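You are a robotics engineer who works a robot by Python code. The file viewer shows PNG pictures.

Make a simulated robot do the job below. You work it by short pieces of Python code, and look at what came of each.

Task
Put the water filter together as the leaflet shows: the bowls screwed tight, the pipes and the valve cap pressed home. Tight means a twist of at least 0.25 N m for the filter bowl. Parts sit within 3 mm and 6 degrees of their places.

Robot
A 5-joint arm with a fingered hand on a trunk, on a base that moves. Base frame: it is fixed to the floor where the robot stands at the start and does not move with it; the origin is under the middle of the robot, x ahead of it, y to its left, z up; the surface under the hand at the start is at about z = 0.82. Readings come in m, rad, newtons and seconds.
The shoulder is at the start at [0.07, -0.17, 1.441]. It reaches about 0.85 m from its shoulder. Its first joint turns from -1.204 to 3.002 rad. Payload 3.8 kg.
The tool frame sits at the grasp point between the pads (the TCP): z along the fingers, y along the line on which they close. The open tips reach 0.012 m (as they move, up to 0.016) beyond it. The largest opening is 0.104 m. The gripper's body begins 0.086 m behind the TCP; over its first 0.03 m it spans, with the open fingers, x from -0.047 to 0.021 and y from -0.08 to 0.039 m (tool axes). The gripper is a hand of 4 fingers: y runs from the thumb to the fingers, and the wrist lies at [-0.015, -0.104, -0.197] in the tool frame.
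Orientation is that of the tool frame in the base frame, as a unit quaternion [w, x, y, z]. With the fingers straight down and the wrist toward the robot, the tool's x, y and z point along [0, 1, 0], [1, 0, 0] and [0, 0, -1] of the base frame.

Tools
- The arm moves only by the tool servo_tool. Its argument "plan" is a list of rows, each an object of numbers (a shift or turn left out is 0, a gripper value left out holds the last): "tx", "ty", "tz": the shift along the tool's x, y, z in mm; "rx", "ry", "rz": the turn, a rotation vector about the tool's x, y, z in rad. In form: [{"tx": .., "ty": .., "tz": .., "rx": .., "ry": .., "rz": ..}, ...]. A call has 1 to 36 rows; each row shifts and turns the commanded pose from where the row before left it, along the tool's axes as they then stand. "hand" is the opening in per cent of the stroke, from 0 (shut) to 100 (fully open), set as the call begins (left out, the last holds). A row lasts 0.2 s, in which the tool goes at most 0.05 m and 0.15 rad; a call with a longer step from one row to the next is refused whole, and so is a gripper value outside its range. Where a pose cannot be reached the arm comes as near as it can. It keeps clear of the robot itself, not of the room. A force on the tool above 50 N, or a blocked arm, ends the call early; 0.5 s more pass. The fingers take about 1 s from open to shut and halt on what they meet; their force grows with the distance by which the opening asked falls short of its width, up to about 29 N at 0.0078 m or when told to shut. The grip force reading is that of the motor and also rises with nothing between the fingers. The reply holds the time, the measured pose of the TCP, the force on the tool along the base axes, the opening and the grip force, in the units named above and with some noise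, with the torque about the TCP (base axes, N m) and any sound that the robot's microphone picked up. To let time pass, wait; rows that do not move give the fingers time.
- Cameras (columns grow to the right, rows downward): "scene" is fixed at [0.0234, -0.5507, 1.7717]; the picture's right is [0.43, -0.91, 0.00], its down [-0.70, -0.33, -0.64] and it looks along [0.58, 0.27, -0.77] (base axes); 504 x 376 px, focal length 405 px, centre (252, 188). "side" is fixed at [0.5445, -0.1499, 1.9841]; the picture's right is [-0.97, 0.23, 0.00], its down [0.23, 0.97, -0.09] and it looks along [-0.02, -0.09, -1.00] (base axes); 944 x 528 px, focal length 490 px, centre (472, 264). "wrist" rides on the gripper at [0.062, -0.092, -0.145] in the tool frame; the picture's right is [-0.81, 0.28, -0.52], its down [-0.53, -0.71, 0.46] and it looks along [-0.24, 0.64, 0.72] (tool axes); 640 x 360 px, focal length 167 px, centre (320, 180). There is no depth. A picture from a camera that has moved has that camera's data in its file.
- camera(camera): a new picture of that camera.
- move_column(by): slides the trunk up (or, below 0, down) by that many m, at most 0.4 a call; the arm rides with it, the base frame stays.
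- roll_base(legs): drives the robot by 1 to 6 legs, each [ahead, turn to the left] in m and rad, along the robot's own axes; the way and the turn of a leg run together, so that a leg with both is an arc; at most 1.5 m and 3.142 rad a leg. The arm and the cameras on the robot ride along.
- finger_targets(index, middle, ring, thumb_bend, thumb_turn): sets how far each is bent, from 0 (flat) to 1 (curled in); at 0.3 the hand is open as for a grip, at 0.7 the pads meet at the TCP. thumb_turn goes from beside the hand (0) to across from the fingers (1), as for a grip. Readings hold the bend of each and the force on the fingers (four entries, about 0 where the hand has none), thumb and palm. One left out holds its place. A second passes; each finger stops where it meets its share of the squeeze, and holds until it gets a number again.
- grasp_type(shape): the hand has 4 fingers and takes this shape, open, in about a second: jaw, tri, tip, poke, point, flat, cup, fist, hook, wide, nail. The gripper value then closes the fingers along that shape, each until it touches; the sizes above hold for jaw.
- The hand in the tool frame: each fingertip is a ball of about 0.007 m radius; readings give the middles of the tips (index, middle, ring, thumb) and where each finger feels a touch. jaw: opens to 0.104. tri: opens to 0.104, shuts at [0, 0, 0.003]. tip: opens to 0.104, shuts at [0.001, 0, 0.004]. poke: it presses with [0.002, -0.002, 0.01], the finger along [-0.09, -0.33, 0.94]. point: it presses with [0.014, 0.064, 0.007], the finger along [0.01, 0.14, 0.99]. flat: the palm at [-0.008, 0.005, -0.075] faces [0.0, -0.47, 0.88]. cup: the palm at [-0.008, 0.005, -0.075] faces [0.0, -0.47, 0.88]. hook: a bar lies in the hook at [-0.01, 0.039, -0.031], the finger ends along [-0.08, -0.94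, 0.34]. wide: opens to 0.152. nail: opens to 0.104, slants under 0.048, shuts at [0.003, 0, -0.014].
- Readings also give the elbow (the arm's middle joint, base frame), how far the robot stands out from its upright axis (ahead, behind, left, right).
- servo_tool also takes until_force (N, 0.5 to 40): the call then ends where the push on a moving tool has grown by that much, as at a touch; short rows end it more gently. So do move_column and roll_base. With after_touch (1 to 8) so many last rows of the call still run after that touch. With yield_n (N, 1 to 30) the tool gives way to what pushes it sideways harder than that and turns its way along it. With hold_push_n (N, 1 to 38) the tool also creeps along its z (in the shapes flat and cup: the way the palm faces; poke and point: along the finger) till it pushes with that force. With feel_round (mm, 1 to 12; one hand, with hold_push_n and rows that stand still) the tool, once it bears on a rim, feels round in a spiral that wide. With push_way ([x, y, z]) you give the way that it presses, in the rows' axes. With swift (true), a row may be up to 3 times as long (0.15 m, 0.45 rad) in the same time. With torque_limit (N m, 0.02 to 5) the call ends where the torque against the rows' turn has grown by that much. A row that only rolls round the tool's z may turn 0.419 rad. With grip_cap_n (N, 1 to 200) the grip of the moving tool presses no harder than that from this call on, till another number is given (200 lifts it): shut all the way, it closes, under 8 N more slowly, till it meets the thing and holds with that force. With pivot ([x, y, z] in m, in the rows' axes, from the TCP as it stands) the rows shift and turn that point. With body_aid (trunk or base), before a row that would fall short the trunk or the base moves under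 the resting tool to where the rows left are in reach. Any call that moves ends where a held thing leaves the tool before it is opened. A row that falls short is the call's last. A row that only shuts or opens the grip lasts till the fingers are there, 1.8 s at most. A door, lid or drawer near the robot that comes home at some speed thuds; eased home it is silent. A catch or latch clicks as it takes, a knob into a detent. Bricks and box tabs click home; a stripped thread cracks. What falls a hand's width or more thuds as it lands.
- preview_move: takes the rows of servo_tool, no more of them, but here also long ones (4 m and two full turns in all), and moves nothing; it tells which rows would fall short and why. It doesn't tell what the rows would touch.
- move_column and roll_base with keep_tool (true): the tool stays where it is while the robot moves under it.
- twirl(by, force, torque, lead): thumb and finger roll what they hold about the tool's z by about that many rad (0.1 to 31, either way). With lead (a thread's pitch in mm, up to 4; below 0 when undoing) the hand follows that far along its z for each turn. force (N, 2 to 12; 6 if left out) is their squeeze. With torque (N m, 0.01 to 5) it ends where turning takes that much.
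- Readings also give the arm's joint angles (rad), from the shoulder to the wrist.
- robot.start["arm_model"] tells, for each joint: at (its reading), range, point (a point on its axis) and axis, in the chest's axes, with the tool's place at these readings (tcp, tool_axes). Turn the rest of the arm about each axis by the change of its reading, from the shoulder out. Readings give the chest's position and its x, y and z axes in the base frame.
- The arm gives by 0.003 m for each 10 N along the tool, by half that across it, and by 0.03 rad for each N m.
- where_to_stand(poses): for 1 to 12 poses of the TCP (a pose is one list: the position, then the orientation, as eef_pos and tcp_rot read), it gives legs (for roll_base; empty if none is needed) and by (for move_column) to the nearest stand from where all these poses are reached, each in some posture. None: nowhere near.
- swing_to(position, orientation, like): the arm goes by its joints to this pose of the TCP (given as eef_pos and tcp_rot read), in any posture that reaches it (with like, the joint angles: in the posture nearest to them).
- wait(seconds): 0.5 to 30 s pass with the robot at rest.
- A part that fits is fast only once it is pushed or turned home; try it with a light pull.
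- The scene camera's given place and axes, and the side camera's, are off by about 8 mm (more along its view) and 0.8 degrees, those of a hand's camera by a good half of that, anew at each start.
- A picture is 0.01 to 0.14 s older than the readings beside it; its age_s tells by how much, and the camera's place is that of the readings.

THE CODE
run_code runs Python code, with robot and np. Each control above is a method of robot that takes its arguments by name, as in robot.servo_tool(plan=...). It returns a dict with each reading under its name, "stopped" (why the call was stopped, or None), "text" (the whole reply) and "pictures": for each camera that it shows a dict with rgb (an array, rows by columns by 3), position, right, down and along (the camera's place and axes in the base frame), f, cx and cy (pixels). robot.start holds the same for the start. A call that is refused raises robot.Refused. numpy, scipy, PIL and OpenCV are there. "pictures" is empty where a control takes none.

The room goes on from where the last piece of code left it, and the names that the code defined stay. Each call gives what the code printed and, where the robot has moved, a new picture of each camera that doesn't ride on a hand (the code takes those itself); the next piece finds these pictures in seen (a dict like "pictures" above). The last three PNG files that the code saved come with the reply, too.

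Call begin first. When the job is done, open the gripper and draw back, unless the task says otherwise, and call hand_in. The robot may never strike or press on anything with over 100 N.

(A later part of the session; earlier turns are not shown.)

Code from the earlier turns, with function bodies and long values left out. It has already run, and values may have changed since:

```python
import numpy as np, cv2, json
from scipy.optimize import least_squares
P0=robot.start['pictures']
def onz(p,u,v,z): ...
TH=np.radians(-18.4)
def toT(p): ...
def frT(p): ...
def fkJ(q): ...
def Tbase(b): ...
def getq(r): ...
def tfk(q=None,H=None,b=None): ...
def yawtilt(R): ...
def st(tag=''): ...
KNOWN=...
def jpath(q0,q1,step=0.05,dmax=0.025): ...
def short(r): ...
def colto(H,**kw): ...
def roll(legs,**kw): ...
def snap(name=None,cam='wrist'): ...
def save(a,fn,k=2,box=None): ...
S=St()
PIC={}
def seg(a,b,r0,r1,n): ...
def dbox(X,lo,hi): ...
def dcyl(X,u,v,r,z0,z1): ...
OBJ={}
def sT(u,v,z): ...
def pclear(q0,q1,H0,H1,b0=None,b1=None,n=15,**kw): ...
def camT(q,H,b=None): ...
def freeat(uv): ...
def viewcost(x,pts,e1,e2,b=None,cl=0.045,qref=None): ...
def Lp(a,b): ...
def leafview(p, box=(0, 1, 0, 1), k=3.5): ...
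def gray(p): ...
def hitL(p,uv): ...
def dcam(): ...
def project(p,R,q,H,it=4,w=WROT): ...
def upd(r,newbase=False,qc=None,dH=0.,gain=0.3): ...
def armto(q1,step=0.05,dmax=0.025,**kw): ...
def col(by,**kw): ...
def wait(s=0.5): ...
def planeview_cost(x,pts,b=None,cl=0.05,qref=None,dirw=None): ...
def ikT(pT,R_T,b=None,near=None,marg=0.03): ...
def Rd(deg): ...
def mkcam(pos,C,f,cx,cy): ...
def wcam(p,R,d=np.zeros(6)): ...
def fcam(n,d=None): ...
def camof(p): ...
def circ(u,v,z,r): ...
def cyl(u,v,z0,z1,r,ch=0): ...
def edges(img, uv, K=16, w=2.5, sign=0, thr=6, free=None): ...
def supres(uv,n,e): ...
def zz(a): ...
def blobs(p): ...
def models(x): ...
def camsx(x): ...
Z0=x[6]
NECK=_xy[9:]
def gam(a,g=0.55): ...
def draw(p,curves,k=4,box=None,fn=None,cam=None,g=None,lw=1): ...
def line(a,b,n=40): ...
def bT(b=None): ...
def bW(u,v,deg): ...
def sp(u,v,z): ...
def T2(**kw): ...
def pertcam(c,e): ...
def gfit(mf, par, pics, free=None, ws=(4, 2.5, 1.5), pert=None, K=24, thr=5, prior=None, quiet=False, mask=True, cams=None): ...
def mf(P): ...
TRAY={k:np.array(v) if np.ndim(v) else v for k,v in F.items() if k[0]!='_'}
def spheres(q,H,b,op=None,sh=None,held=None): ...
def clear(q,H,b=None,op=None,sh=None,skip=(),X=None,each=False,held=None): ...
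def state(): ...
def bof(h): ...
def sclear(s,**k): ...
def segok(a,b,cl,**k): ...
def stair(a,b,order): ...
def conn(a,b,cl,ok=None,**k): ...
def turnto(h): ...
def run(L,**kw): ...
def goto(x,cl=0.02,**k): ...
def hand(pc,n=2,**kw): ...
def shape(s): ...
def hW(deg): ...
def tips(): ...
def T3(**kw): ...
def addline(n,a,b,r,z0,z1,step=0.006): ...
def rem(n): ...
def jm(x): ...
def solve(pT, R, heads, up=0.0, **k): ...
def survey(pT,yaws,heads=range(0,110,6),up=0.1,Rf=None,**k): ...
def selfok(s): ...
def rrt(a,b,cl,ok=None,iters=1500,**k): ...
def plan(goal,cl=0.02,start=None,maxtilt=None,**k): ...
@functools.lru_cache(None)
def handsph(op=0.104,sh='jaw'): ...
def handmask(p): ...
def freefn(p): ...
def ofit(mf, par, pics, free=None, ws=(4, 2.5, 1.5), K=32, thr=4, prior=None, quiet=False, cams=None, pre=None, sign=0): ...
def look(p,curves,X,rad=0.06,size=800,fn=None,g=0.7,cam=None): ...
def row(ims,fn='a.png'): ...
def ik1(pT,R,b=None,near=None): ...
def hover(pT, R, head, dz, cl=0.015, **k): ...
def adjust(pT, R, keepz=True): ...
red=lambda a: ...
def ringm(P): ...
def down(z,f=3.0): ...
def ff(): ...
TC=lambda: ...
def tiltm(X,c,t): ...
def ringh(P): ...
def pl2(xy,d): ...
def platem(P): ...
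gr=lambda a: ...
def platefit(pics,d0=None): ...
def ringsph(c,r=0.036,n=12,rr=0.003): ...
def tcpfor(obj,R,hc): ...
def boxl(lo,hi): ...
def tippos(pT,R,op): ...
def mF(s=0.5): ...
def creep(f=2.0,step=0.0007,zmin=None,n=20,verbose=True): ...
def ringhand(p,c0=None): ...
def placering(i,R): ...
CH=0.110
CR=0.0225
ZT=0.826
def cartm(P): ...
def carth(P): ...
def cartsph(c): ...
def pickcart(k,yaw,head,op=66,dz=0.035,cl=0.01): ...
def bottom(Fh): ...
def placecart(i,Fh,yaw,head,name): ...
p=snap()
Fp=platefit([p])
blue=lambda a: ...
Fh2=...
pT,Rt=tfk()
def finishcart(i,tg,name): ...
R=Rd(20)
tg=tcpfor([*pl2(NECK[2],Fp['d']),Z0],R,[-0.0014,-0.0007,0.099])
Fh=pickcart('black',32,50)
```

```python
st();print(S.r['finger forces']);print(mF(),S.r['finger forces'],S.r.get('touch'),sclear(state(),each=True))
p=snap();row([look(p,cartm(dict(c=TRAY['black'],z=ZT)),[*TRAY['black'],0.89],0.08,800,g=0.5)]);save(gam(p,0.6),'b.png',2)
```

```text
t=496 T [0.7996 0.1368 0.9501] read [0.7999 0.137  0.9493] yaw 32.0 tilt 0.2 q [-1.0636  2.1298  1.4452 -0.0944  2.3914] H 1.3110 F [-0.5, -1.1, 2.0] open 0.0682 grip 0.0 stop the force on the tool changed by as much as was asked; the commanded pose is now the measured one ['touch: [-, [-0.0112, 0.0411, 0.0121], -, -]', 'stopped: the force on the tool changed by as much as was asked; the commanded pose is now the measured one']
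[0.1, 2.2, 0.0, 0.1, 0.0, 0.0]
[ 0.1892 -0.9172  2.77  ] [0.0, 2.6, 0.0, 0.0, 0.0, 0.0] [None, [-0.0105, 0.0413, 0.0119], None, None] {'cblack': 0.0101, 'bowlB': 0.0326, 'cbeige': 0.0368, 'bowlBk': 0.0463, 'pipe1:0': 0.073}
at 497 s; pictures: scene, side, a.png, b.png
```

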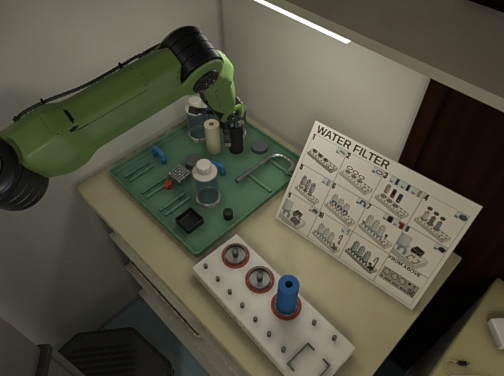

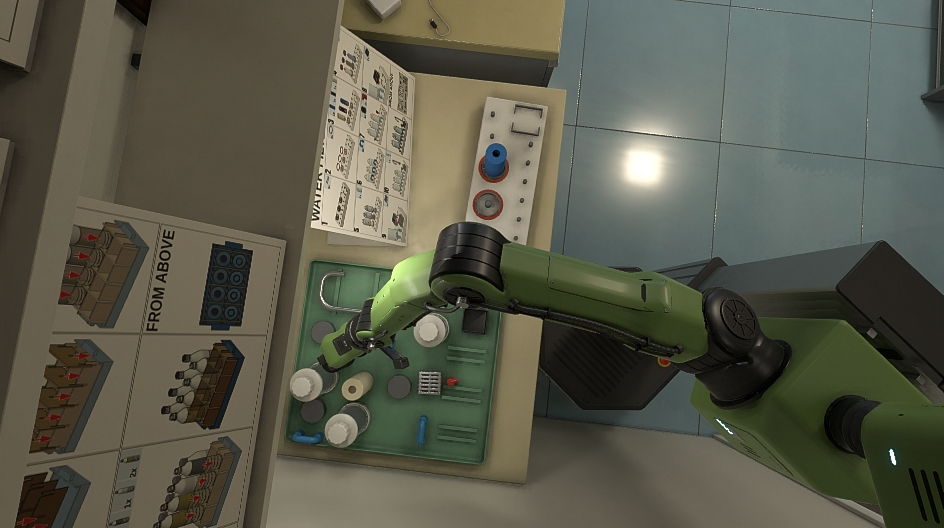

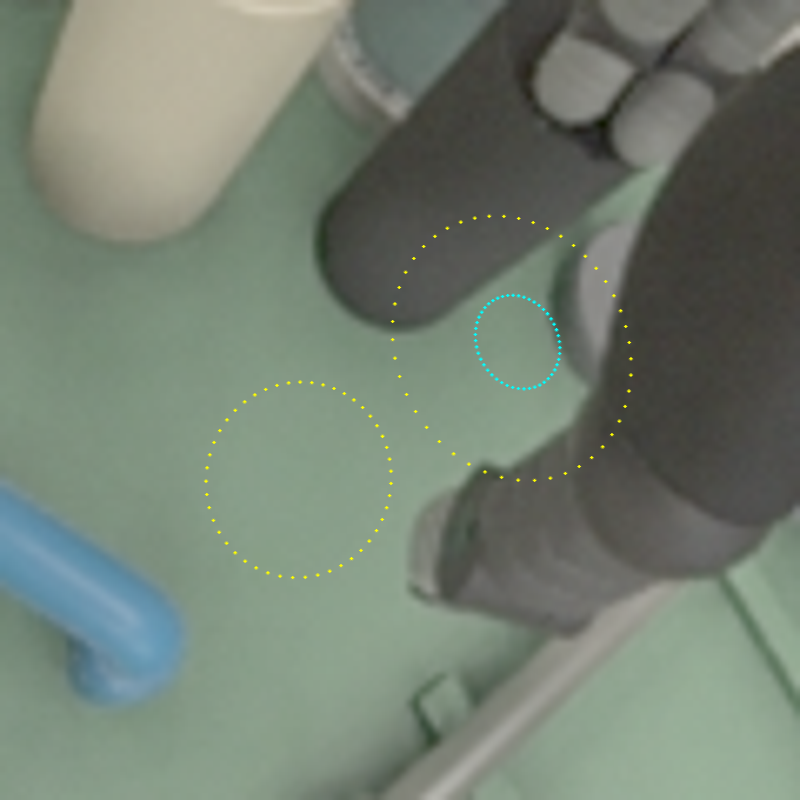

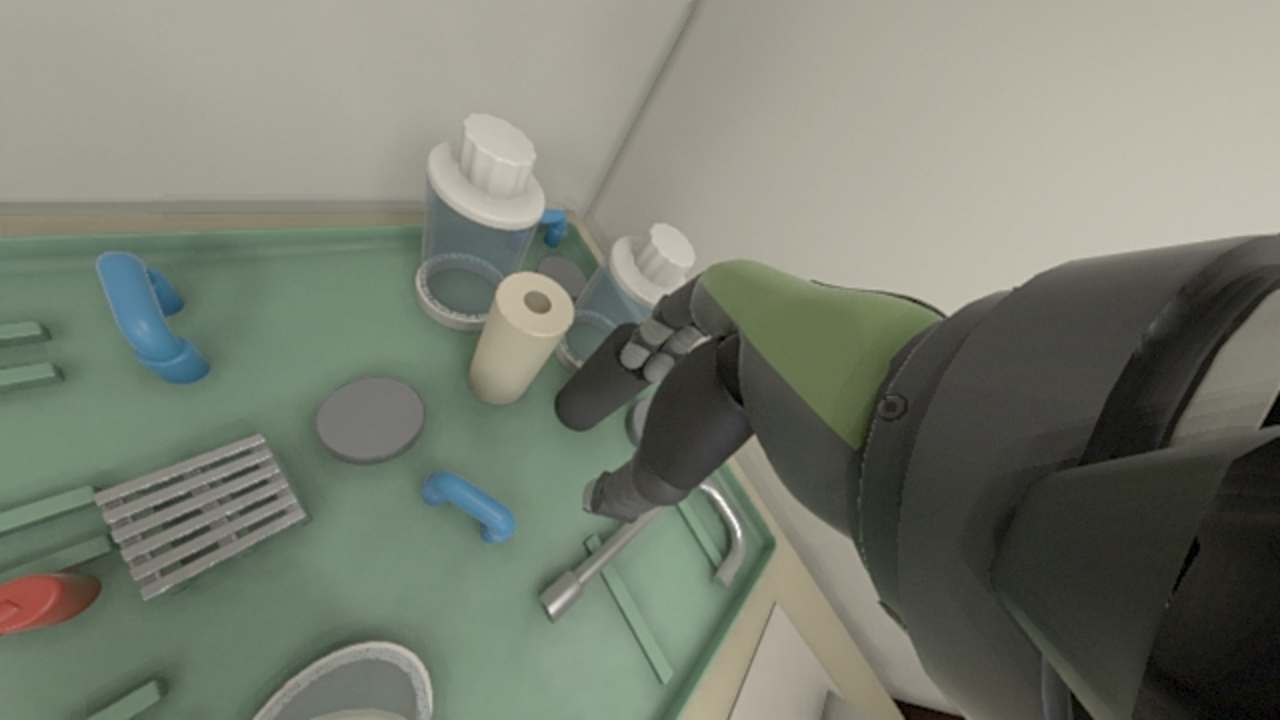

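```python
prev=None
for x in S.all:
    if x['time_s']>=482:
        h=np.arctan2(x['chest axes'][0][1],x['chest axes'][0][0]);s_=np.r_[getq(x),x['chest position'][2],h]
        c=None if prev is None else min(sclear(prev*(1-t)+s_*t) for t in np.linspace(0,1,40))
        print(x['time_s'],toT(x['eef_pos']),round(np.degrees(h-TH),1),x['ft_force'],x['finger forces'],c,[l for l in x['text'].split('\n') if l.split(':')[0] not in KNOWN]);prev=s_
c=camof(p);print(onz(c,579/2,408/2,ZT))
ps=snap(cam='scene');pd=snap(cam='side')
def cartt(P): return [tiltm(cyl(*P['c'],ZT,ZT+CH,CR),np.r_[P['c'],ZT],P['t'])]
Fa=ofit(cartt,dict(c=onz(c,579/2,408/2,ZT)[:2],t=np.zeros(2)),[p,ps],pre=gr,sign=1)
row([look(p,cartt(Fa),[*Fa['c'],0.89],0.09,600),look(ps,cartt(Fa),[*Fa['c'],0.89],0.12,600),look(P0['scene'],cartt(Fa),[*Fa['c'],0.89],0.12,600)])
```

```text
482.2 [ 0.5403 -0.3002  1.0069] 8.0 [0.0, -0.1, 0.0] [0.0, 0.0, 0.0, 0.1, 0.0, 0.0] None []
482.8 [ 0.5404 -0.3001  1.0072] 8.0 [0.1, -0.7, 0.2] [0.1, 0.0, 0.1, 0.0, 0.0, 0.0] (0.0325, 'cblue') ['mean force: [0.2, -0.25, 0.25]']
483.6 [ 0.5404 -0.3     1.0073] 8.0 [-0.2, -0.3, -0.1] [0.1, 0.1, 0.1, 0.0, 0.0, 0.0] (0.0327, 'cblue') ['mean force: [-0.14, 0.1, 0.39]', "joints allow a turn about the tool's z of: [0.0, 0.0]"]
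487.1 [ 0.6404 -0.3674  1.0442] 8.0 [0.3, 0.4, 0.1] [0.0, 0.0, 0.0, 0.1, 0.0, 0.1] (0.0327, 'cblue') ["joints allow a turn about the tool's z of: [0.0, 0.0]"]
489.6 [0.7965 0.1316 1.0451] 49.8 [-0.4, -0.1, -0.6] [0.0, 0.0, 0.0, 0.0, 0.0, 0.0] (0.0155, 'leaf') []
491.1 [0.7961 0.1308 0.9604] 49.8 [-0.1, 0.0, 0.0] [0.1, 0.0, 0.1, 0.0, 0.1, 0.1] (0.0214, 'cblack') []
491.7 [0.7959 0.1325 0.9608] 49.8 [0.0, 0.1, 0.2] [0.1, 0.0, 0.0, 0.1, 0.0, 0.0] (0.0209, 'cblack') ["joints allow a turn about the tool's z of: [0.0, 0.0]"]
492.5 [0.7943 0.1319 0.9601] 49.8 [-0.4, 0.1, -0.6] [0.0, 0.1, 0.0, 0.1, 0.0, 0.0] (0.02, 'cblack') []
493.0 [0.7943 0.1318 0.9603] 49.8 [0.4, -0.4, 0.8] [0.0, 0.0, 0.0, 0.0, 0.0, 0.0] (0.02, 'cblack') ['mean force: [-0.33, -0.21, -0.06]']
493.7 [0.7967 0.1352 0.9623] 49.8 [-0.3, 0.4, 0.2] [0.0, 0.0, 0.0, 0.1, 0.0, 0.1] (0.02, 'cblack') ["joints allow a turn about the tool's z of: [0.0, 0.0]"]
494.4 [0.7982 0.1356 0.9604] 49.8 [-0.3, 0.5, -0.1] [0.1, 0.1, 0.0, 0.0, 0.0, 0.0] (0.0189, 'cblack') []
496.2 [0.7999 0.137  0.9493] 49.8 [-0.5, -1.1, 2.0] [0.1, 2.2, 0.0, 0.1, 0.0, 0.0] (0.0102, 'cblack') ['touch: [-, [-0.0112, 0.0411, 0.0121], -, -]', 'stopped: the force on the tool changed by as much as was asked; the commanded pose is now the measured one']
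496.7 [0.7996 0.1371 0.9493] 49.8 [-0.4, -0.3, 2.1] [0.0, 2.6, 0.0, 0.0, 0.0, 0.0] (0.0102, 'cblack') ['mean force: [-0.11, -0.93, 2.77]', 'touch: [-, [-0.0105, 0.0413, 0.0119], -, -]']
[0.8488 0.1674 0.826 ]
fit n 41 med 0.13 inl 0.95 {'c': [0.8476, 0.1694], 't': [-0.0007, -0.0086]}
at 497 s; pictures: a.png
```

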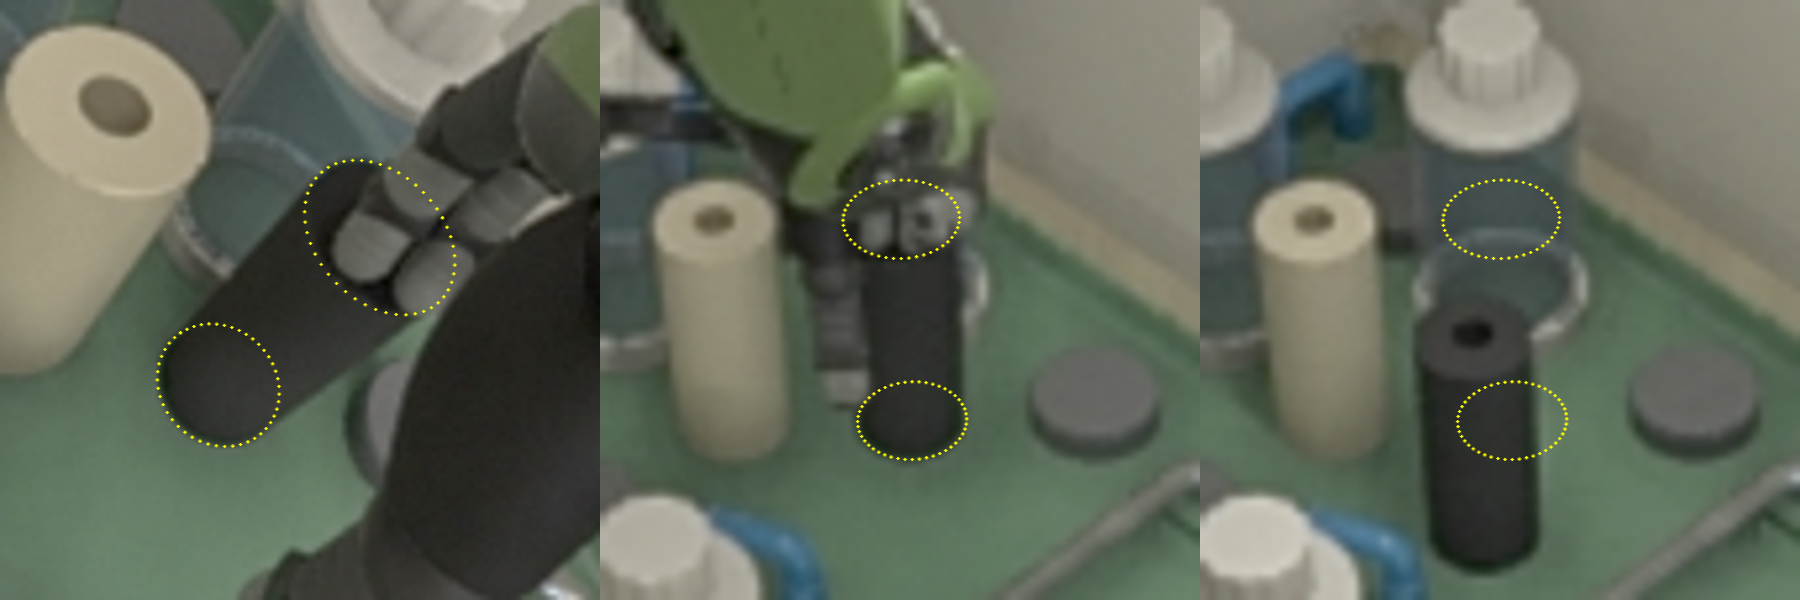

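```python
col(0.04);wait();st()
p=snap();ps=snap(cam='scene')
Fa=ofit(cartm,dict(c=Fa['c'],z=ZT),[p,ps],free=['c'],ws=(2.5,1.5));TRAY['black']=Fa['c'];OBJ['cblack']=[*Fa['c'],0.023,0.82,0.936]
Fb=ofit(cartm,dict(c=TRAY['beige'],z=ZT),[p,ps],free=['c'],ws=(2.5,1.5))
for k in ('black','beige'):
    print(k);_=survey([*TRAY[k],0.930],range(-50,150,10),heads=range(30,100,4),up=0.1,op=0.058,sh='tri',skip=('c'+k,))
```

```text
t=498 T [0.7997 0.1367 0.9898] read [0.7991 0.1358 0.9875] yaw 32.0 tilt 0.1 q [-1.0645  2.1303  1.4448 -0.094   2.392 ] H 1.3510 F [-0.5, 0.7, 0.1] open 0.0689 grip 0.0 stop None ['mean force: [0.38, 0.29, -0.08]']
fit n 84 med 0.27 inl 0.65 {'c': [0.8492, 0.1701]}
fit n 91 med 0.33 inl 0.62 {'c': [0.8, 0.2237]}
black
-50 0.0032 cbeige heads 62 62 1 H 1.34-1.34
-40 0.0033 cbeige heads 58 58 1 H 1.13-1.31
-30 0.0058 cbeige heads 54 54 1 H 1.13-1.29
-20 0.0104 cbeige heads 50 50 1 H 0.87-1.30
-10 0.0044 bowlB heads 46 46 1 H 0.87-1.34
0 -0.003 bowlB heads 38 98 2 H 0.87-1.33
10 -0.01 bowlB heads 94 98 2 H 0.87-1.02
20 -0.0157 bowlB heads 30 98 3 H 0.84-0.91
30 -0.0185 bowlB heads 38 98 7 H 0.82-1.38
40 -0.0193 bowlB heads 42 98 13 H 0.82-1.38
50 -0.0213 bowlB heads 42 98 15 H 0.83-1.38
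60 -0.0234 bowlB heads 46 98 14 H 0.85-1.35
70 -0.0214 bowlB heads 54 98 12 H 0.89-1.31
80 -0.0179 bowlB heads 58 90 9 H 0.94-1.26
90 -0.0099 bowlB heads 66 78 4 H 1.02-1.19
beige
-40 -0.0026 cblack heads 62 62 1 H 1.35-1.35
-30 -0.0026 cblack heads 58 58 1 H 1.31-1.31
-20 -0.0005 cblack heads 54 54 1 H 1.28-1.28
-10 0.0052 bowlB heads 50 50 1 H 1.30-1.30
0 0.001 bowlB heads 46 46 1 H 1.36-1.36
10 -0.0003 bowlB heads 38 38 1 H 1.02-1.37
20 -0.0084 bowlA heads 30 30 1 H 0.89-0.92
30 -0.0135 table heads 34 34 1 H 0.79-0.79
40 0.0071 bowlC heads 46 74 8 H 0.76-1.37
50 0.0014 bowlC heads 46 78 9 H 0.76-1.38
60 -0.0026 bowlC heads 46 78 9 H 0.78-1.37
70 -0.0042 bowlC heads 50 82 9 H 0.80-1.37
80 -0.0086 bowlC heads 50 98 13 H 0.82-1.38
90 -0.0102 bowlC heads 54 98 12 H 0.86-1.34
100 -0.0096 bowlC heads 58 94 10 H 0.90-1.30
110 -0.0065 bowlC heads 62 90 8 H 0.95-1.25
120 0.0001 bowlC heads 70 86 5 H 1.02-1.19
at 498 s; pictures: scene, side
```

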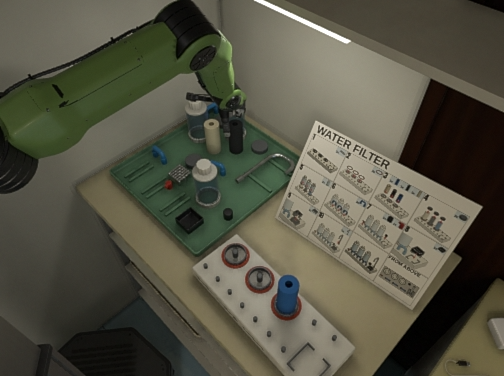

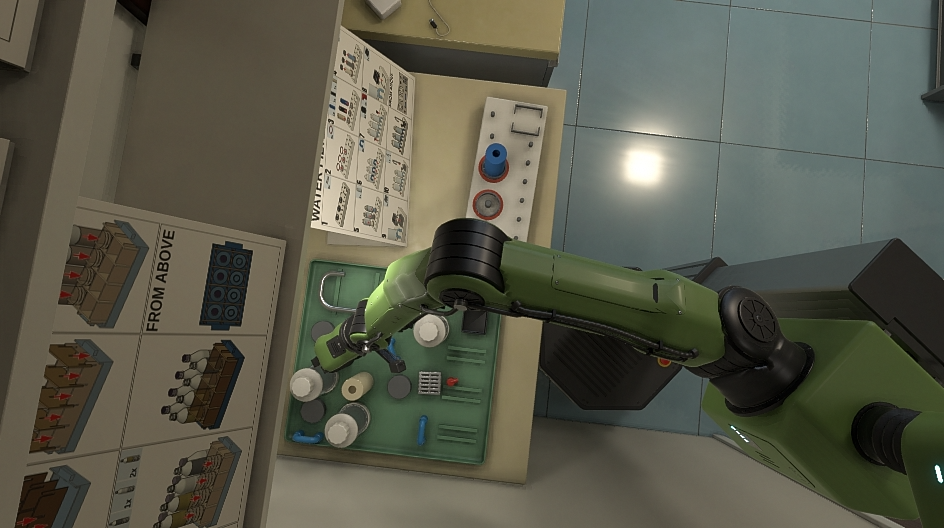

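```python
def ikfree(pT,H,q0,b=None,zdir=(0,0,-1)):
    # fixed trunk height, fingers along zdir, yaw free
    b=S.b if b is None else b;Rb,tb=Tbase(b);p=Rb.T@(frT(pT)-tb)-[0,0,H];zd=Rb.T@frT(zdir);q=np.array(q0[:5],float)
    for _ in range(40):
        pp,RR,J,_P=fkJ(q);z=RR[:,2];e=np.r_[p-pp,RR[:,:2].T@np.cross(z,zd)];A=np.r_[J[:3,:5],RR[:,:2].T@J[3:,:5]]
        if np.abs(e).max()<1e-6: break
        d=np.linalg.solve(A.T@A+1e-6*np.eye(5),A.T@e);q+=d*min(1,0.3/np.abs(d).max())
    return np.r_[q,H],np.abs(e).max()
pT=np.r_[TRAY['black'],0.93]
for c in solve(pT,Rd(-20),[50],0.1,op=0.058,sh='tri',skip=('cblack',)): print(c)
x0=[c for c in solve(pT,Rd(-20),[50],0.1,op=0.058,sh='tri',skip=('cblack',)) if c[2][5]>1.2][0][2]
print(bT())
for h in (48,49,49.8,51,52):
  for H in (1.22,1.28,1.34):
    b=bof(hW(h));x,e=ikfree(pT,H,x0,b);print(h,x,round(e,5),np.round(yawtilt(tfk(x[:5],H,b)[1]),1),clear(x[:5],H,b,op=0.058,skip=('cblack',),each=3))
```

```text
(-0.0111, 'bowlAk', array([ 0.8915,  0.7068,  1.3117, -1.8259,  0.7453,  1.1074,  0.5515]))
(0.0104, 'cbeige', array([ 0.5919,  0.6285,  1.1318, -1.4099,  0.9459,  1.3013,  0.5515]))
[ 0.065   0.0885 49.787 ]
48 [ 0.7089  0.6282  1.2474 -1.5941  0.8355  1.22  ] 0.0 [-18.8   0. ] {'bowlB': 0.0106, 'cbeige': 0.0109, 'bowlBk': 0.0251}
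48 [ 0.6327  0.6018  1.1673 -1.4384  0.8617  1.28  ] 0.0 [-17.1   0. ] {'bowlB': 0.0095, 'cbeige': 0.0119, 'bowlBk': 0.0239}
48 [ 0.5851  0.5705  1.0429 -1.2466  0.8457  1.34  ] 0.0 [-13.6   0. ] {'bowlB': 0.007, 'cbeige': 0.0139, 'bowlBk': 0.0216}
49 [ 0.6994  0.6484  1.2478 -1.6111  0.876   1.22  ] 0.0 [-20.8   0. ] {'cbeige': 0.0098, 'bowlB': 0.012, 'bowlBk': 0.0265}
49 [ 0.6226  0.6209  1.1688 -1.4559  0.9036  1.28  ] 0.0 [-19.   0.] {'cbeige': 0.0108, 'bowlB': 0.0108, 'bowlBk': 0.0253}
49 [ 0.5734  0.5886  1.047  -1.2634  0.8873  1.34  ] 0.0 [-15.4   0. ] {'bowlB': 0.0083, 'cbeige': 0.0129, 'bowlBk': 0.0228}
49.8 [ 0.6923  0.6644  1.2471 -1.6251  0.9091  1.22  ] 0.0 [-22.5   0. ] {'cbeige': 0.009, 'bowlB': 0.013, 'bowlBk': 0.0276}
49.8 [ 0.615   0.6359  1.1688 -1.4703  0.9379  1.28  ] 0.0 [-20.7   0. ] {'cbeige': 0.0099, 'bowlB': 0.0119, 'bowlBk': 0.0264}
49.8 [ 0.5645  0.6029  1.0492 -1.2772  0.9212  1.34  ] 0.0 [-16.9   0. ] {'bowlB': 0.0094, 'cbeige': 0.012, 'bowlBk': 0.0238}
51 [ 0.6824  0.6878  1.2439 -1.6467  0.9597  1.22  ] 0.0 [-25.1   0. ] {'cbeige': 0.0077, 'bowlB': 0.0147, 'bowlBk': 0.0294}
51 [ 0.6046  0.6579  1.1666 -1.4927  0.9903  1.28  ] 0.0 [-23.3   0. ] {'cbeige': 0.0085, 'bowlB': 0.0136, 'bowlBk': 0.0282}
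51 [ 0.5521  0.6238  1.0504 -1.2989  0.9732  1.34  ] 0.0 [-19.3   0. ] {'cbeige': 0.0107, 'bowlB': 0.011, 'bowlBk': 0.0254}
52 [ 0.6749  0.7069  1.2392 -1.6654  1.0027  1.22  ] 0.0 [-27.5   0. ] {'cbeige': 0.0067, 'bowlB': 0.0162, 'bowlBk': 0.031}
52 [ 0.5969  0.6757  1.1625 -1.5122  1.0351  1.28  ] 0.0 [-25.6   0. ] {'cbeige': 0.0075, 'bowlB': 0.0151, 'bowlBk': 0.0298}
52 [ 0.5428  0.6408  1.0492 -1.3177  1.0177  1.34  ] 0.0 [-21.4   0. ] {'cbeige': 0.0095, 'bowlB': 0.0123, 'bowlBk': 0.0269}
at 498 s; pictures: none, as the robot has not moved
```

```python
def ikmin(pT,zdir=(0,0,-1),x0=None,b=None,wH=6.):
    b=S.b if b is None else b;Rb,tb=Tbase(b);p=Rb.T@(frT(pT)-tb);zd=Rb.T@frT(zdir);x=np.r_[S.q,S.H] if x0 is None else np.array(x0[:6],float);Wi=np.r_[1,1,1,1,1,1/wH]
    for _ in range(30):
        pp,RR,J,_P=fkJ(x[:5]);e=np.r_[p-pp-[0,0,x[5]],RR[:,:2].T@np.cross(RR[:,2],zd)];A=np.r_[J[:3],RR[:,:2].T@J[3:]]*Wi
        if np.abs(e).max()<1e-6: break
        d=Wi*(A.T@np.linalg.solve(A@A.T+1e-9*np.eye(5),e));x+=d*min(1,0.2/np.abs(d).max())
    assert np.abs(e).max()<1e-4 and jm(x)>0.01,(x,e)
    return x
def movex(x):
    if x[5]>S.H+0.0003: colto(x[5])
    if not armto(x[:5],step=0.03,dmax=0.008): return False
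    if abs(x[5]-S.H)>0.0003: colto(x[5])
    return True
def adjround(obj,hc):
    # put the held point hc (tool frame) at obj, fingers down, yaw free
    R=tfk()[1]
    for _ in range(3):
        x=ikmin(tcpfor(obj,R,hc));R=tfk(x[:5],x[5])[1]
    return movex(x)
hand(56)
x,e=ikfree(pT,1.31,x0);x[5]+=0.07
L=plan(x,0.012);print(sclear(np.r_[x,S.b[2]]))
L2=None
for cl_ in (0.04,0.03):
    x2=x.copy();x2[5]+=0.04;a=state();a[5]+=0.06
    L2=plan(x2,cl_,start=a)
    if L2: break
print(cl_)
for a_ in L2: print(a_,tfk(a_[:5],a_[5])[0],sclear(a_))
```

```text
(0.0323, 'bowlBk')
ends too close (0.0376, 'shelf') (0.0619, 'bowlBk')
0.03
[-1.0645  2.1303  1.4448 -0.094   2.392   1.411   0.5478] [0.7997 0.1367 1.0498] (0.0376, 'shelf')
[-0.8501  1.7051  1.6983 -0.5809  2.032   1.411   0.5478] [0.7852 0.0542 1.0358] (0.0985, 'bowlAk')
[-0.8501  1.7051  1.6983 -0.5809  2.032   1.3963  0.5478] [0.7852 0.0542 1.0212] (0.09, 'bowlA')
[-0.8501  1.7051  1.6983 -0.5809  2.032   1.42    0.5478] [0.7852 0.0542 1.0448] (0.1031, 'bowlAk')
[ 0.5859  0.6197  1.1152 -1.3786  0.9347  1.42    0.5478] [0.8492 0.1701 1.04  ] (0.0619, 'bowlBk')
at 499 s; pictures: scene, side
```

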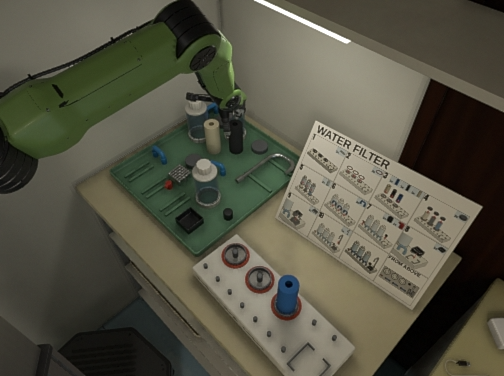

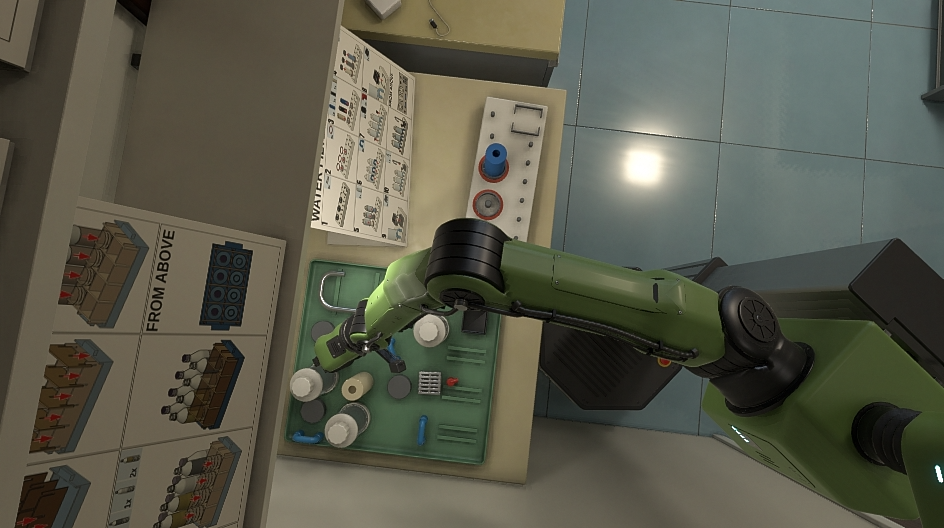

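```python
col(0.06);ok=run([L2[0],L2[1],L2[3],L2[4]]);assert ok
down(0.97,4);wait();st()
p=snap();Fa=ofit(cartm,dict(c=TRAY['black'],z=ZT),[p],free=['c'],ws=(3,2,1.5))
row([look(p,cartm(Fa)+[circ(*TRAY['bowlB'],0.948,0.0336),circ(*TRAY['beige'],0.936,0.0225)],[*Fa['c'],0.89],0.11,900,g=0.5)])
```

```text
t=518 T [0.849  0.1702 0.9699] read [0.8488 0.1715 0.9691] yaw -19.0 tilt 0.1 q [ 0.5861  0.6189  1.1135 -1.3778  0.9347] H 1.3506 F [-0.3, 0.0, 0.6] open 0.0581 grip 0.0 stop None ['mean force: [0.17, 0.15, -0.4]']
fit n 41 med 0.15 inl 0.83 {'c': [0.8467, 0.1687]}
at 519 s; pictures: scene, side, a.png
```

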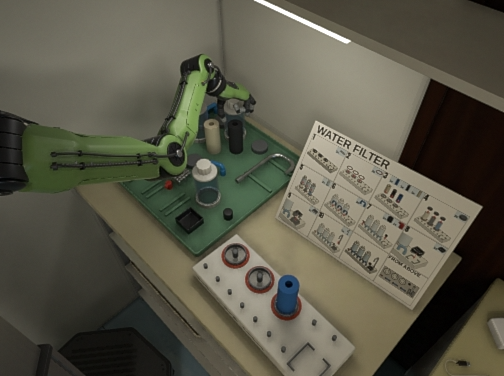

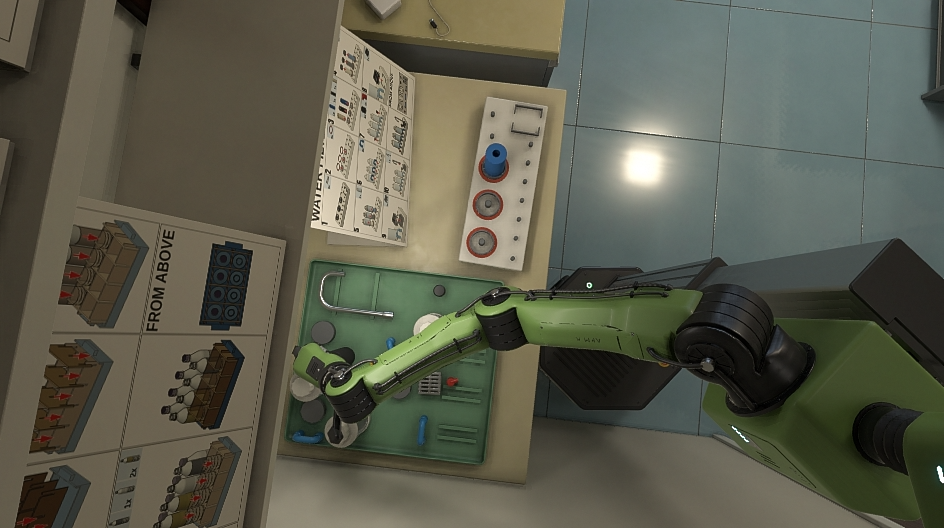

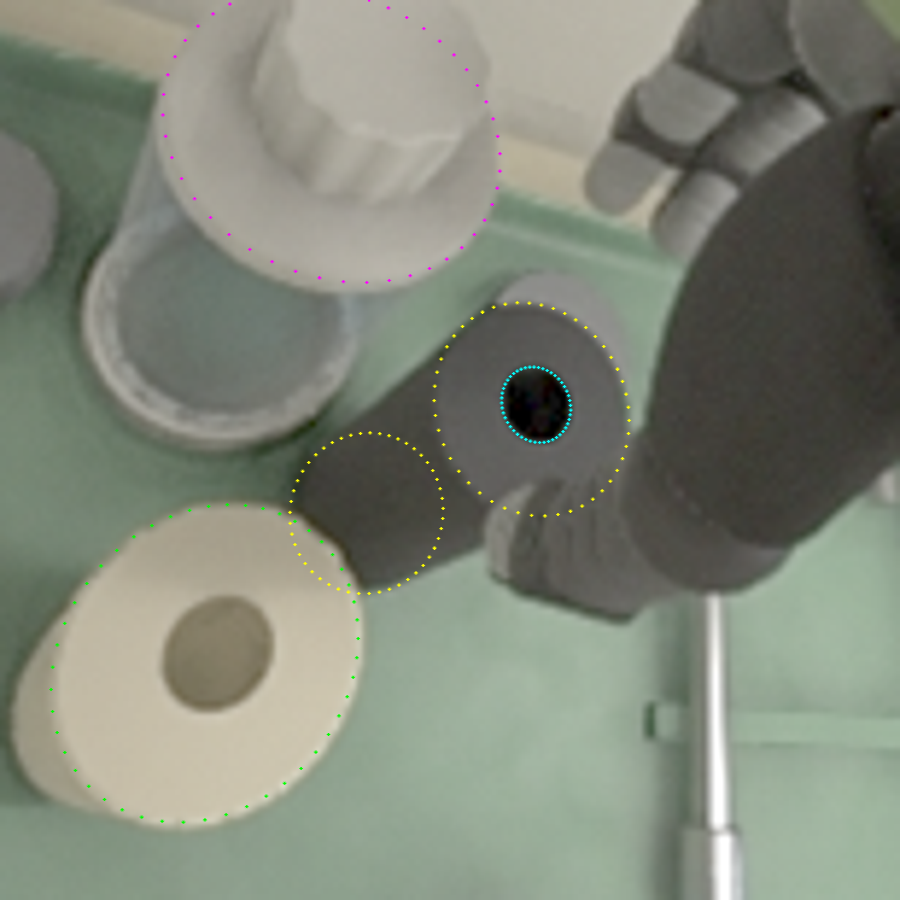

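```python
def gripcart(k,c,zg=0.927,dz=0.035):
    adjround([*c,tfk()[0][2]],[-0.0005,-0.0003,0])
    r=down(zg,4);assert not r['stopped']
    hand(0,3,grip_cap_n=10);wait(0.6);st();S.op=0.046
    pT,Rt=tfk();T_=[S.r['touch']]
    col(0.01);T_.append(wait()['touch']);col(0.03);T_.append(wait()['touch']);st();rem('c'+k)
    hc=np.r_[touchc(T_,CR),pT[2]-(ZT+CH)];print('hc',hc,Rt.T@(np.r_[c,ZT+CH]-pT));S.held=cartsph(hc)
    return hc
def touchc(T_,r):
    P=np.array([t for T in T_ for t in T if t is not None])[:,:2]
    fi=P[P[:,1]>0];th=P[P[:,1]<0];m=(fi.mean(0)+th.mean(0))/2
    s=least_squares(lambda x:np.linalg.norm(P-[m[0],x[0]],axis=1)-x[1],[0,r],x_scale=1e-3)
    return np.array([m[0],s.x[0]])
hc=gripcart('black',Fa['c'])
colto(1.48);st();p=snap()
Fh=ofit(carth,dict(c=hc,t=np.zeros(2)),[p],cams=[TC()],prior=dict(c=0.0005,t=0.02),pre=gr,sign=1,K=48,ws=(2.5,1.5));print(bottom(Fh))
row([look(p,carth(Fh),[0,0,0.04],0.07,600,cam=TC())])
for h in range(-10,30,4):
  for H in (1.3,1.36,1.42):
    b=bof(hW(h));x,e=ikfree([*NECK[1],0.9615],H,S.q,b)
    if e<1e-4 and jm(x)>0.05: print(h,x,np.round(yawtilt(tfk(x[:5],H,b)[1]),1),clear(x[:5],H,b,op=0.07,held=[]))
```

```text
t=525 T [0.8471 0.1693 0.9269] read [0.8472 0.169  0.9259] yaw -19.2 tilt 0.0 q [ 0.5775  0.6197  1.1236 -1.3823  0.942 ] H 1.3087 F [0.7, 0.0, -0.4] open 0.0386 grip 6.7 stop None ['mean force: [0.19, 0.39, -0.22]', 'touch: [[0.0062, 0.0214, 0.0039], [-0.0059, 0.0211, 0.004], -, [-0.0001, -0.0243, 0.0034]]']
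 t=528 T [0.8472 0.1694 0.9666] read [0.8473 0.1698 0.9647] yaw -19.2 tilt 0.1 q [ 0.5774  0.6194  1.1227 -1.3816  0.9413] H 1.3487 F [0.0, -0.4, -2.0] open 0.037 grip 10.1 stop None ['mean force: [-0.47, 0.16, -1.36]', 'touch: [[0.0063, 0.0206, 0.0041], [-0.0059, 0.0213, 0.0033], -, [-0.0004, -0.0235, 0.0033]]']
hc [-0.0002 -0.0008 -0.0091] [-0.0007 -0.0002 -0.0091]
 t=530 T [0.8472 0.1694 1.0978] read [0.8473 0.1704 1.0961] yaw -19.1 tilt 0.1 q [ 0.5776  0.6193  1.1222 -1.3813  0.941 ] H 1.4800 F [0.5, -0.1, -1.6] open 0.0375 grip 10.1 stop None ['touch: [[0.0066, 0.0206, 0.0037], [-0.0063, 0.021, 0.0046], -, [-0.0013, -0.0229, 0.0028]]']
fit n 23 med 0.07 inl 1.00 {'c': [-0.0005, -0.0009, -0.0091], 't': [-0.0009, 0.0062]}
[ 0.0001 -0.0008  0.1009]
-10 [ 0.2884  0.1457  2.04   -1.6989  0.2338  1.3   ] [-23.2   0. ] (0.0345, 'cblue')
-10 [ 0.1927  0.1379  1.9312 -1.4924  0.2265  1.36  ] [-22.   0.] (0.0349, 'cblue')
-10 [ 0.1318  0.1273  1.7871 -1.2851  0.2111  1.42  ] [-20.7   0. ] (0.0353, 'cblue')
-6 [ 0.2504  0.2425  2.0802 -1.7307  0.3974  1.3   ] [-28.   0.] (0.033, 'cblue')
-6 [ 0.1506  0.2298  1.9713 -1.5162  0.384   1.36  ] [-25.9   0. ] (0.0336, 'cblue')
-6 [ 0.0874  0.2123  1.8271 -1.3018  0.3567  1.42  ] [-23.7   0. ] (0.0343, 'cblue')
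-2 [ 0.2096  0.3406  2.1144 -1.7724  0.5744  1.3   ] [-33.6   0. ] (0.0318, 'cblue')
-2 [ 0.1045  0.3237  2.0068 -1.5471  0.5539  1.36  ] [-30.3   0. ] (0.0325, 'cblue')
-2 [ 0.0383  0.2995  1.8632 -1.3223  0.5123  1.42  ] [-26.9   0. ] (0.0333, 'cblue')
2 [ 0.168   0.4371  2.1407 -1.8287  0.7668  1.3   ] [-40.   0.] (0.0309, 'cblue')
2 [ 0.0555  0.4174  2.0366 -1.589   0.7383  1.36  ] [-35.4   0. ] (0.0315, 'cblue')
2 [-0.0155  0.3878  1.8951 -1.3485  0.6798  1.42  ] [-30.5   0. ] (0.0324, 'cblue')
6 [ 0.1301  0.527   2.1555 -1.9071  0.9773  1.3   ] [-48.1   0. ] (0.0256, 'cblue')
6 [ 0.007   0.5072  2.0588 -1.6486  0.9398  1.36  ] [-41.8   0. ] (0.0308, 'cblue')
6 [-0.0727  0.4753  1.9223 -1.3844  0.8613  1.42  ] [-34.8   0. ] (0.0316, 'cblue')
10 [-0.0327  0.5854  2.0682 -1.7387  1.1631  1.36  ] [-50.4   0. ] (0.0236, 'cblue')
10 [-0.1296  0.5578  1.9432 -1.4381  1.0604  1.42  ] [-40.4   0. ] (0.0309, 'cblue')
14 [-0.0424  0.638   2.0488 -1.886   1.4235  1.36  ] [-63.7   0. ] (0.013, 'cblue')
14 [-0.1749  0.6262  1.9525 -1.5283  1.2846  1.42  ] [-48.6   0. ] (0.0251, 'cblue')
18 [-0.1699  0.6565  1.9261 -1.71    1.567   1.42  ] [-64.3   0. ] (0.0125, 'cblue')
at 530 s; pictures: scene, side, a.png
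```

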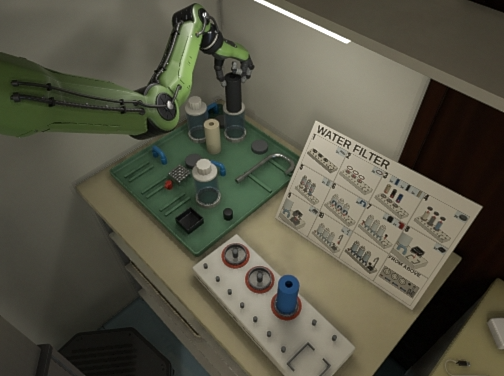

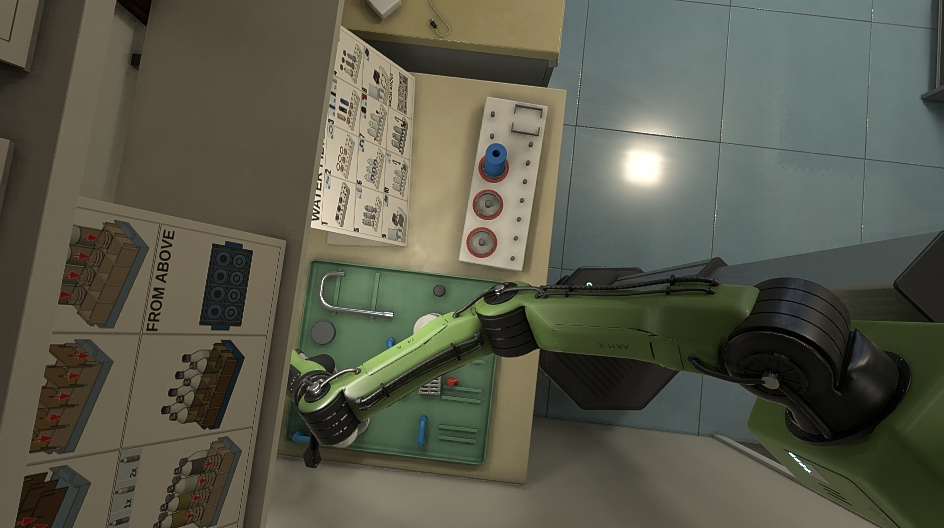

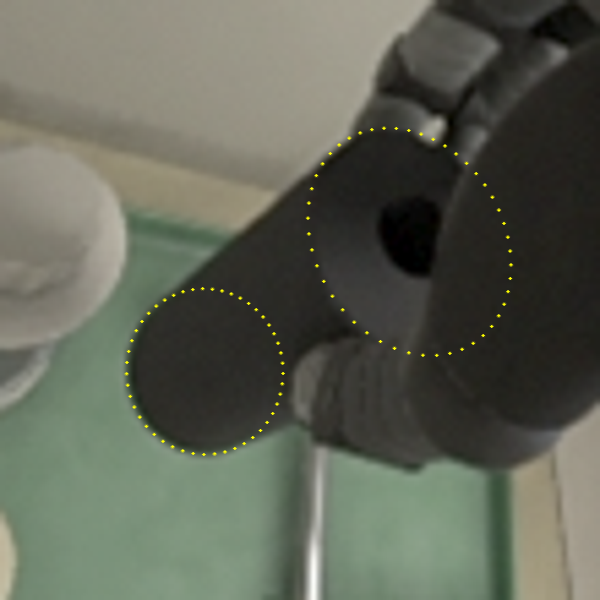

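```python
QLOW=np.array([0.2,0.35,1.9,-1.5,0.55])
def lowpose(obj,hc,head,H,q0=None):
    b=bof(hW(head)) if head is not None else S.b;R=Rd(np.degrees(b[2]-TH)-25);x=QLOW if q0 is None else q0
    for _ in range(3):
        x,e=ikfree(tcpfor(obj,R,hc),H,x,b);R=tfk(x[:5],H,b)[1]
    assert e<1e-4 and jm(x)>0.04,(x,e)
    return np.r_[x,b[2]]
def hoverlow(obj,hc,head,H,dz,cl=0.012,q0=None,**k):
    s=lowpose(obj,hc,head,H,q0);s[5]+=dz;assert s[5]<1.487
    if abs(s[6]-S.b[2])<0.003: s[6]=S.b[2]
    if not goto(s,cl,**k): return False
    return adjround(np.array(obj)+[0,0,dz],hc)
def placecart(i,hb,head,H,name):
    assert hoverlow([*NECK[i],Z0],hb,head,H,0.05,maxtilt=12)
    down(Z0+hb[2]+0.03,4);wait();p=snap();Fp=platefit([p])
    c=pl2(NECK[i],Fp['d']);print('corr',c-(tfk()[0]+tfk()[1]@hb)[:2]);adjround([*c,Z0+0.03],hb)
    im=look(p,platem(Fp),[*NECK[i],Z0],0.1,600)
    row([im,finishcart(i,np.r_[c,Z0+hb[2]],name)])
placecart(1,np.array([0,-0.0008,0.1009]),2,1.35,'cblack')
```

```text
fit n 98 med 0.09 inl 1.00 {'d': [-0.0002, 0.0018, 0.0006], 'dz': -0.0003}
corr [-0.0003  0.0018]
 t=544 T [ 0.5468 -0.2118  0.9834] read [ 0.5472 -0.2126  0.9838] yaw -36.5 tilt 0.1 q [ 0.0775  0.4225  2.0559 -1.6351  0.7504] H 1.3700 F [-0.6, -0.8, -1.1] open 0.0374 grip 9.7 stop the force on the tool changed by as much as was asked; the commanded pose is now the measured one ['touch: [[0.0072, 0.02, 0.0022], [-0.0064, 0.0202, 0.0034], -, [0.0, -0.0239, 0.0028]]', 'stopped: the force on the tool changed by as much as was asked; the commanded pose is now the measured one']
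left 0.02204123501291 [ 0.1581 -0.0633 -0.32  ]
at 545 s; pictures: scene, side, a.png
```

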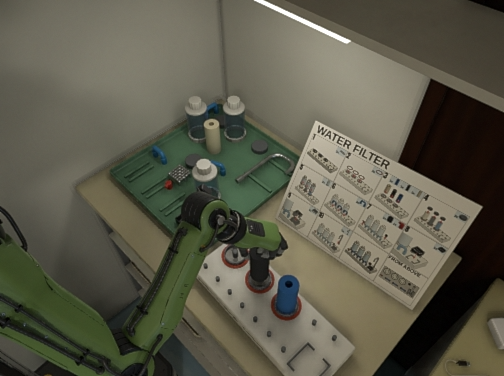

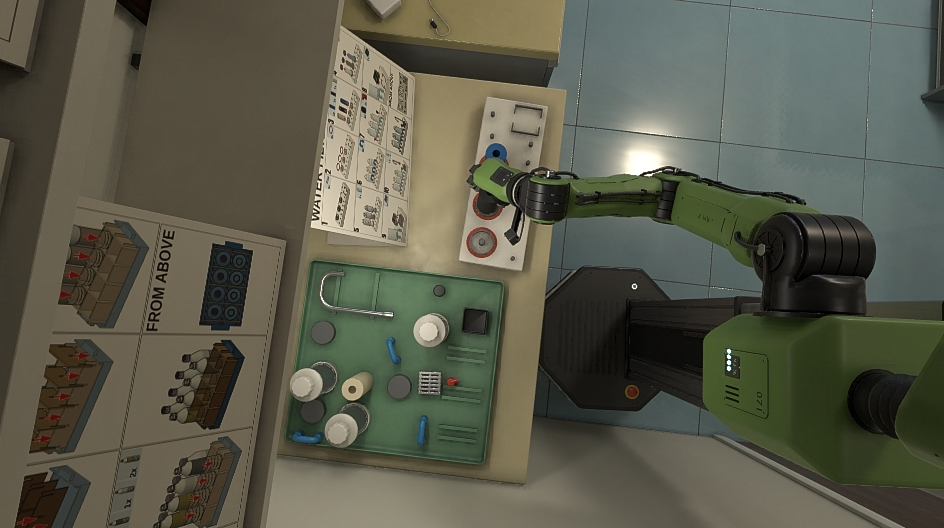

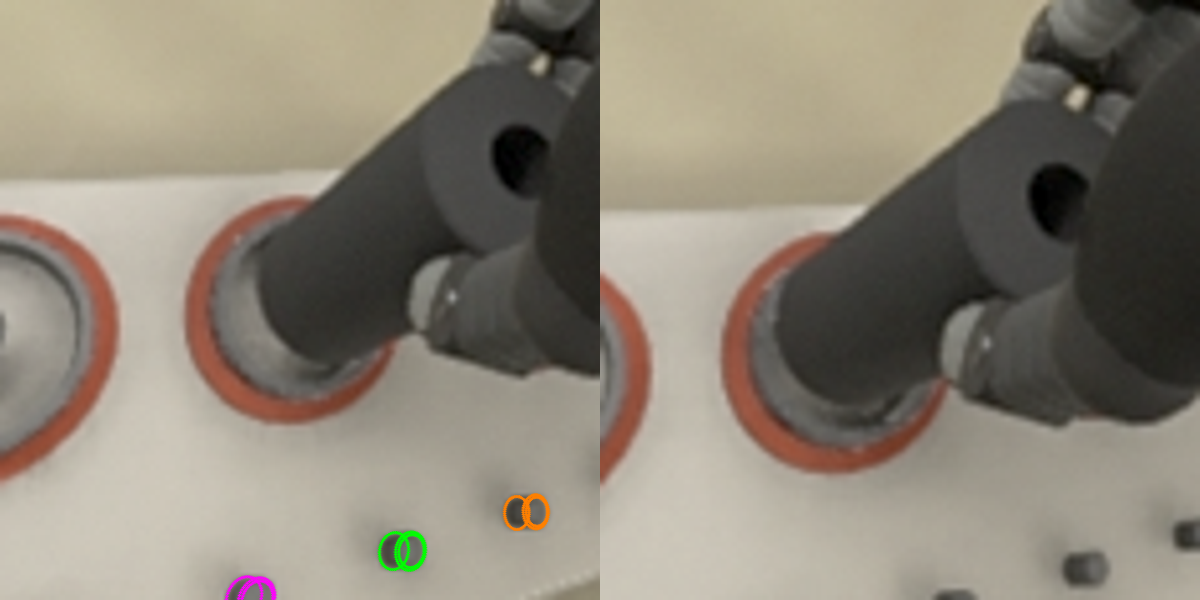

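```python
def spm(P): return [cyl(*NECK[i],Z0,Z0+P['h'],P['r'],0.001) for i in range(3)]
_=ofit(spm,dict(h=0.023,r=0.007),[PIC[n] for n in ('c1','c9','c10','c3','c5','c6')],ws=(2,1.5),pre=gr,sign=1)
p=snap();ps=snap(cam='scene');pd=snap(cam='side');Fp=platefit([p])
for t0 in ([0,0],[0,0.05],[0,0.1]):
    F2=ofit(carth,dict(c=Fh['c'],t=np.array(t0,float)),[p],cams=[TC()],prior=dict(c=0.0007,t=0.2),pre=gr,sign=1,K=48,ws=(4,2.5,1.5));print(bottom(F2))
pT,Rt=tfk();W=lambda M:[m@Rt.T+pT for m in M];print(pT+Rt@bottom(F2),pl2(NECK[1],Fp['d']))
row([look(p,carth(F2),[0,0,0.06],0.06,640,cam=TC()),look(ps,W(carth(F2)),[*NECK[1],0.92],0.08,640),look(pd,W(carth(F2)),[*NECK[1],0.92],0.08,640)])
```

```text
fit n 298 med 0.21 inl 0.79 {'h': 0.0269, 'r': 0.0072}
fit n 102 med 0.11 inl 1.00 {'d': [-0.0001, 0.0004, -0.0014], 'dz': -0.0}
fit n 22 med 0.08 inl 0.95 {'c': [-0.0005, -0.0009, -0.0092], 't': [-0.0067, 0.0471]}
[ 0.0039 -0.0002  0.1007]
fit n 22 med 0.08 inl 0.95 {'c': [-0.0005, -0.0009, -0.0092], 't': [-0.0067, 0.0472]}
[ 0.0039 -0.0002  0.1007]
fit n 22 med 0.08 inl 0.95 {'c': [-0.0006, -0.0009, -0.0092], 't': [-0.0067, 0.0473]}
[ 0.0039 -0.0002  0.1007]
[ 0.5491 -0.2084  0.8827] [ 0.5456 -0.212 ]
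at 545 s; pictures: a.png
```

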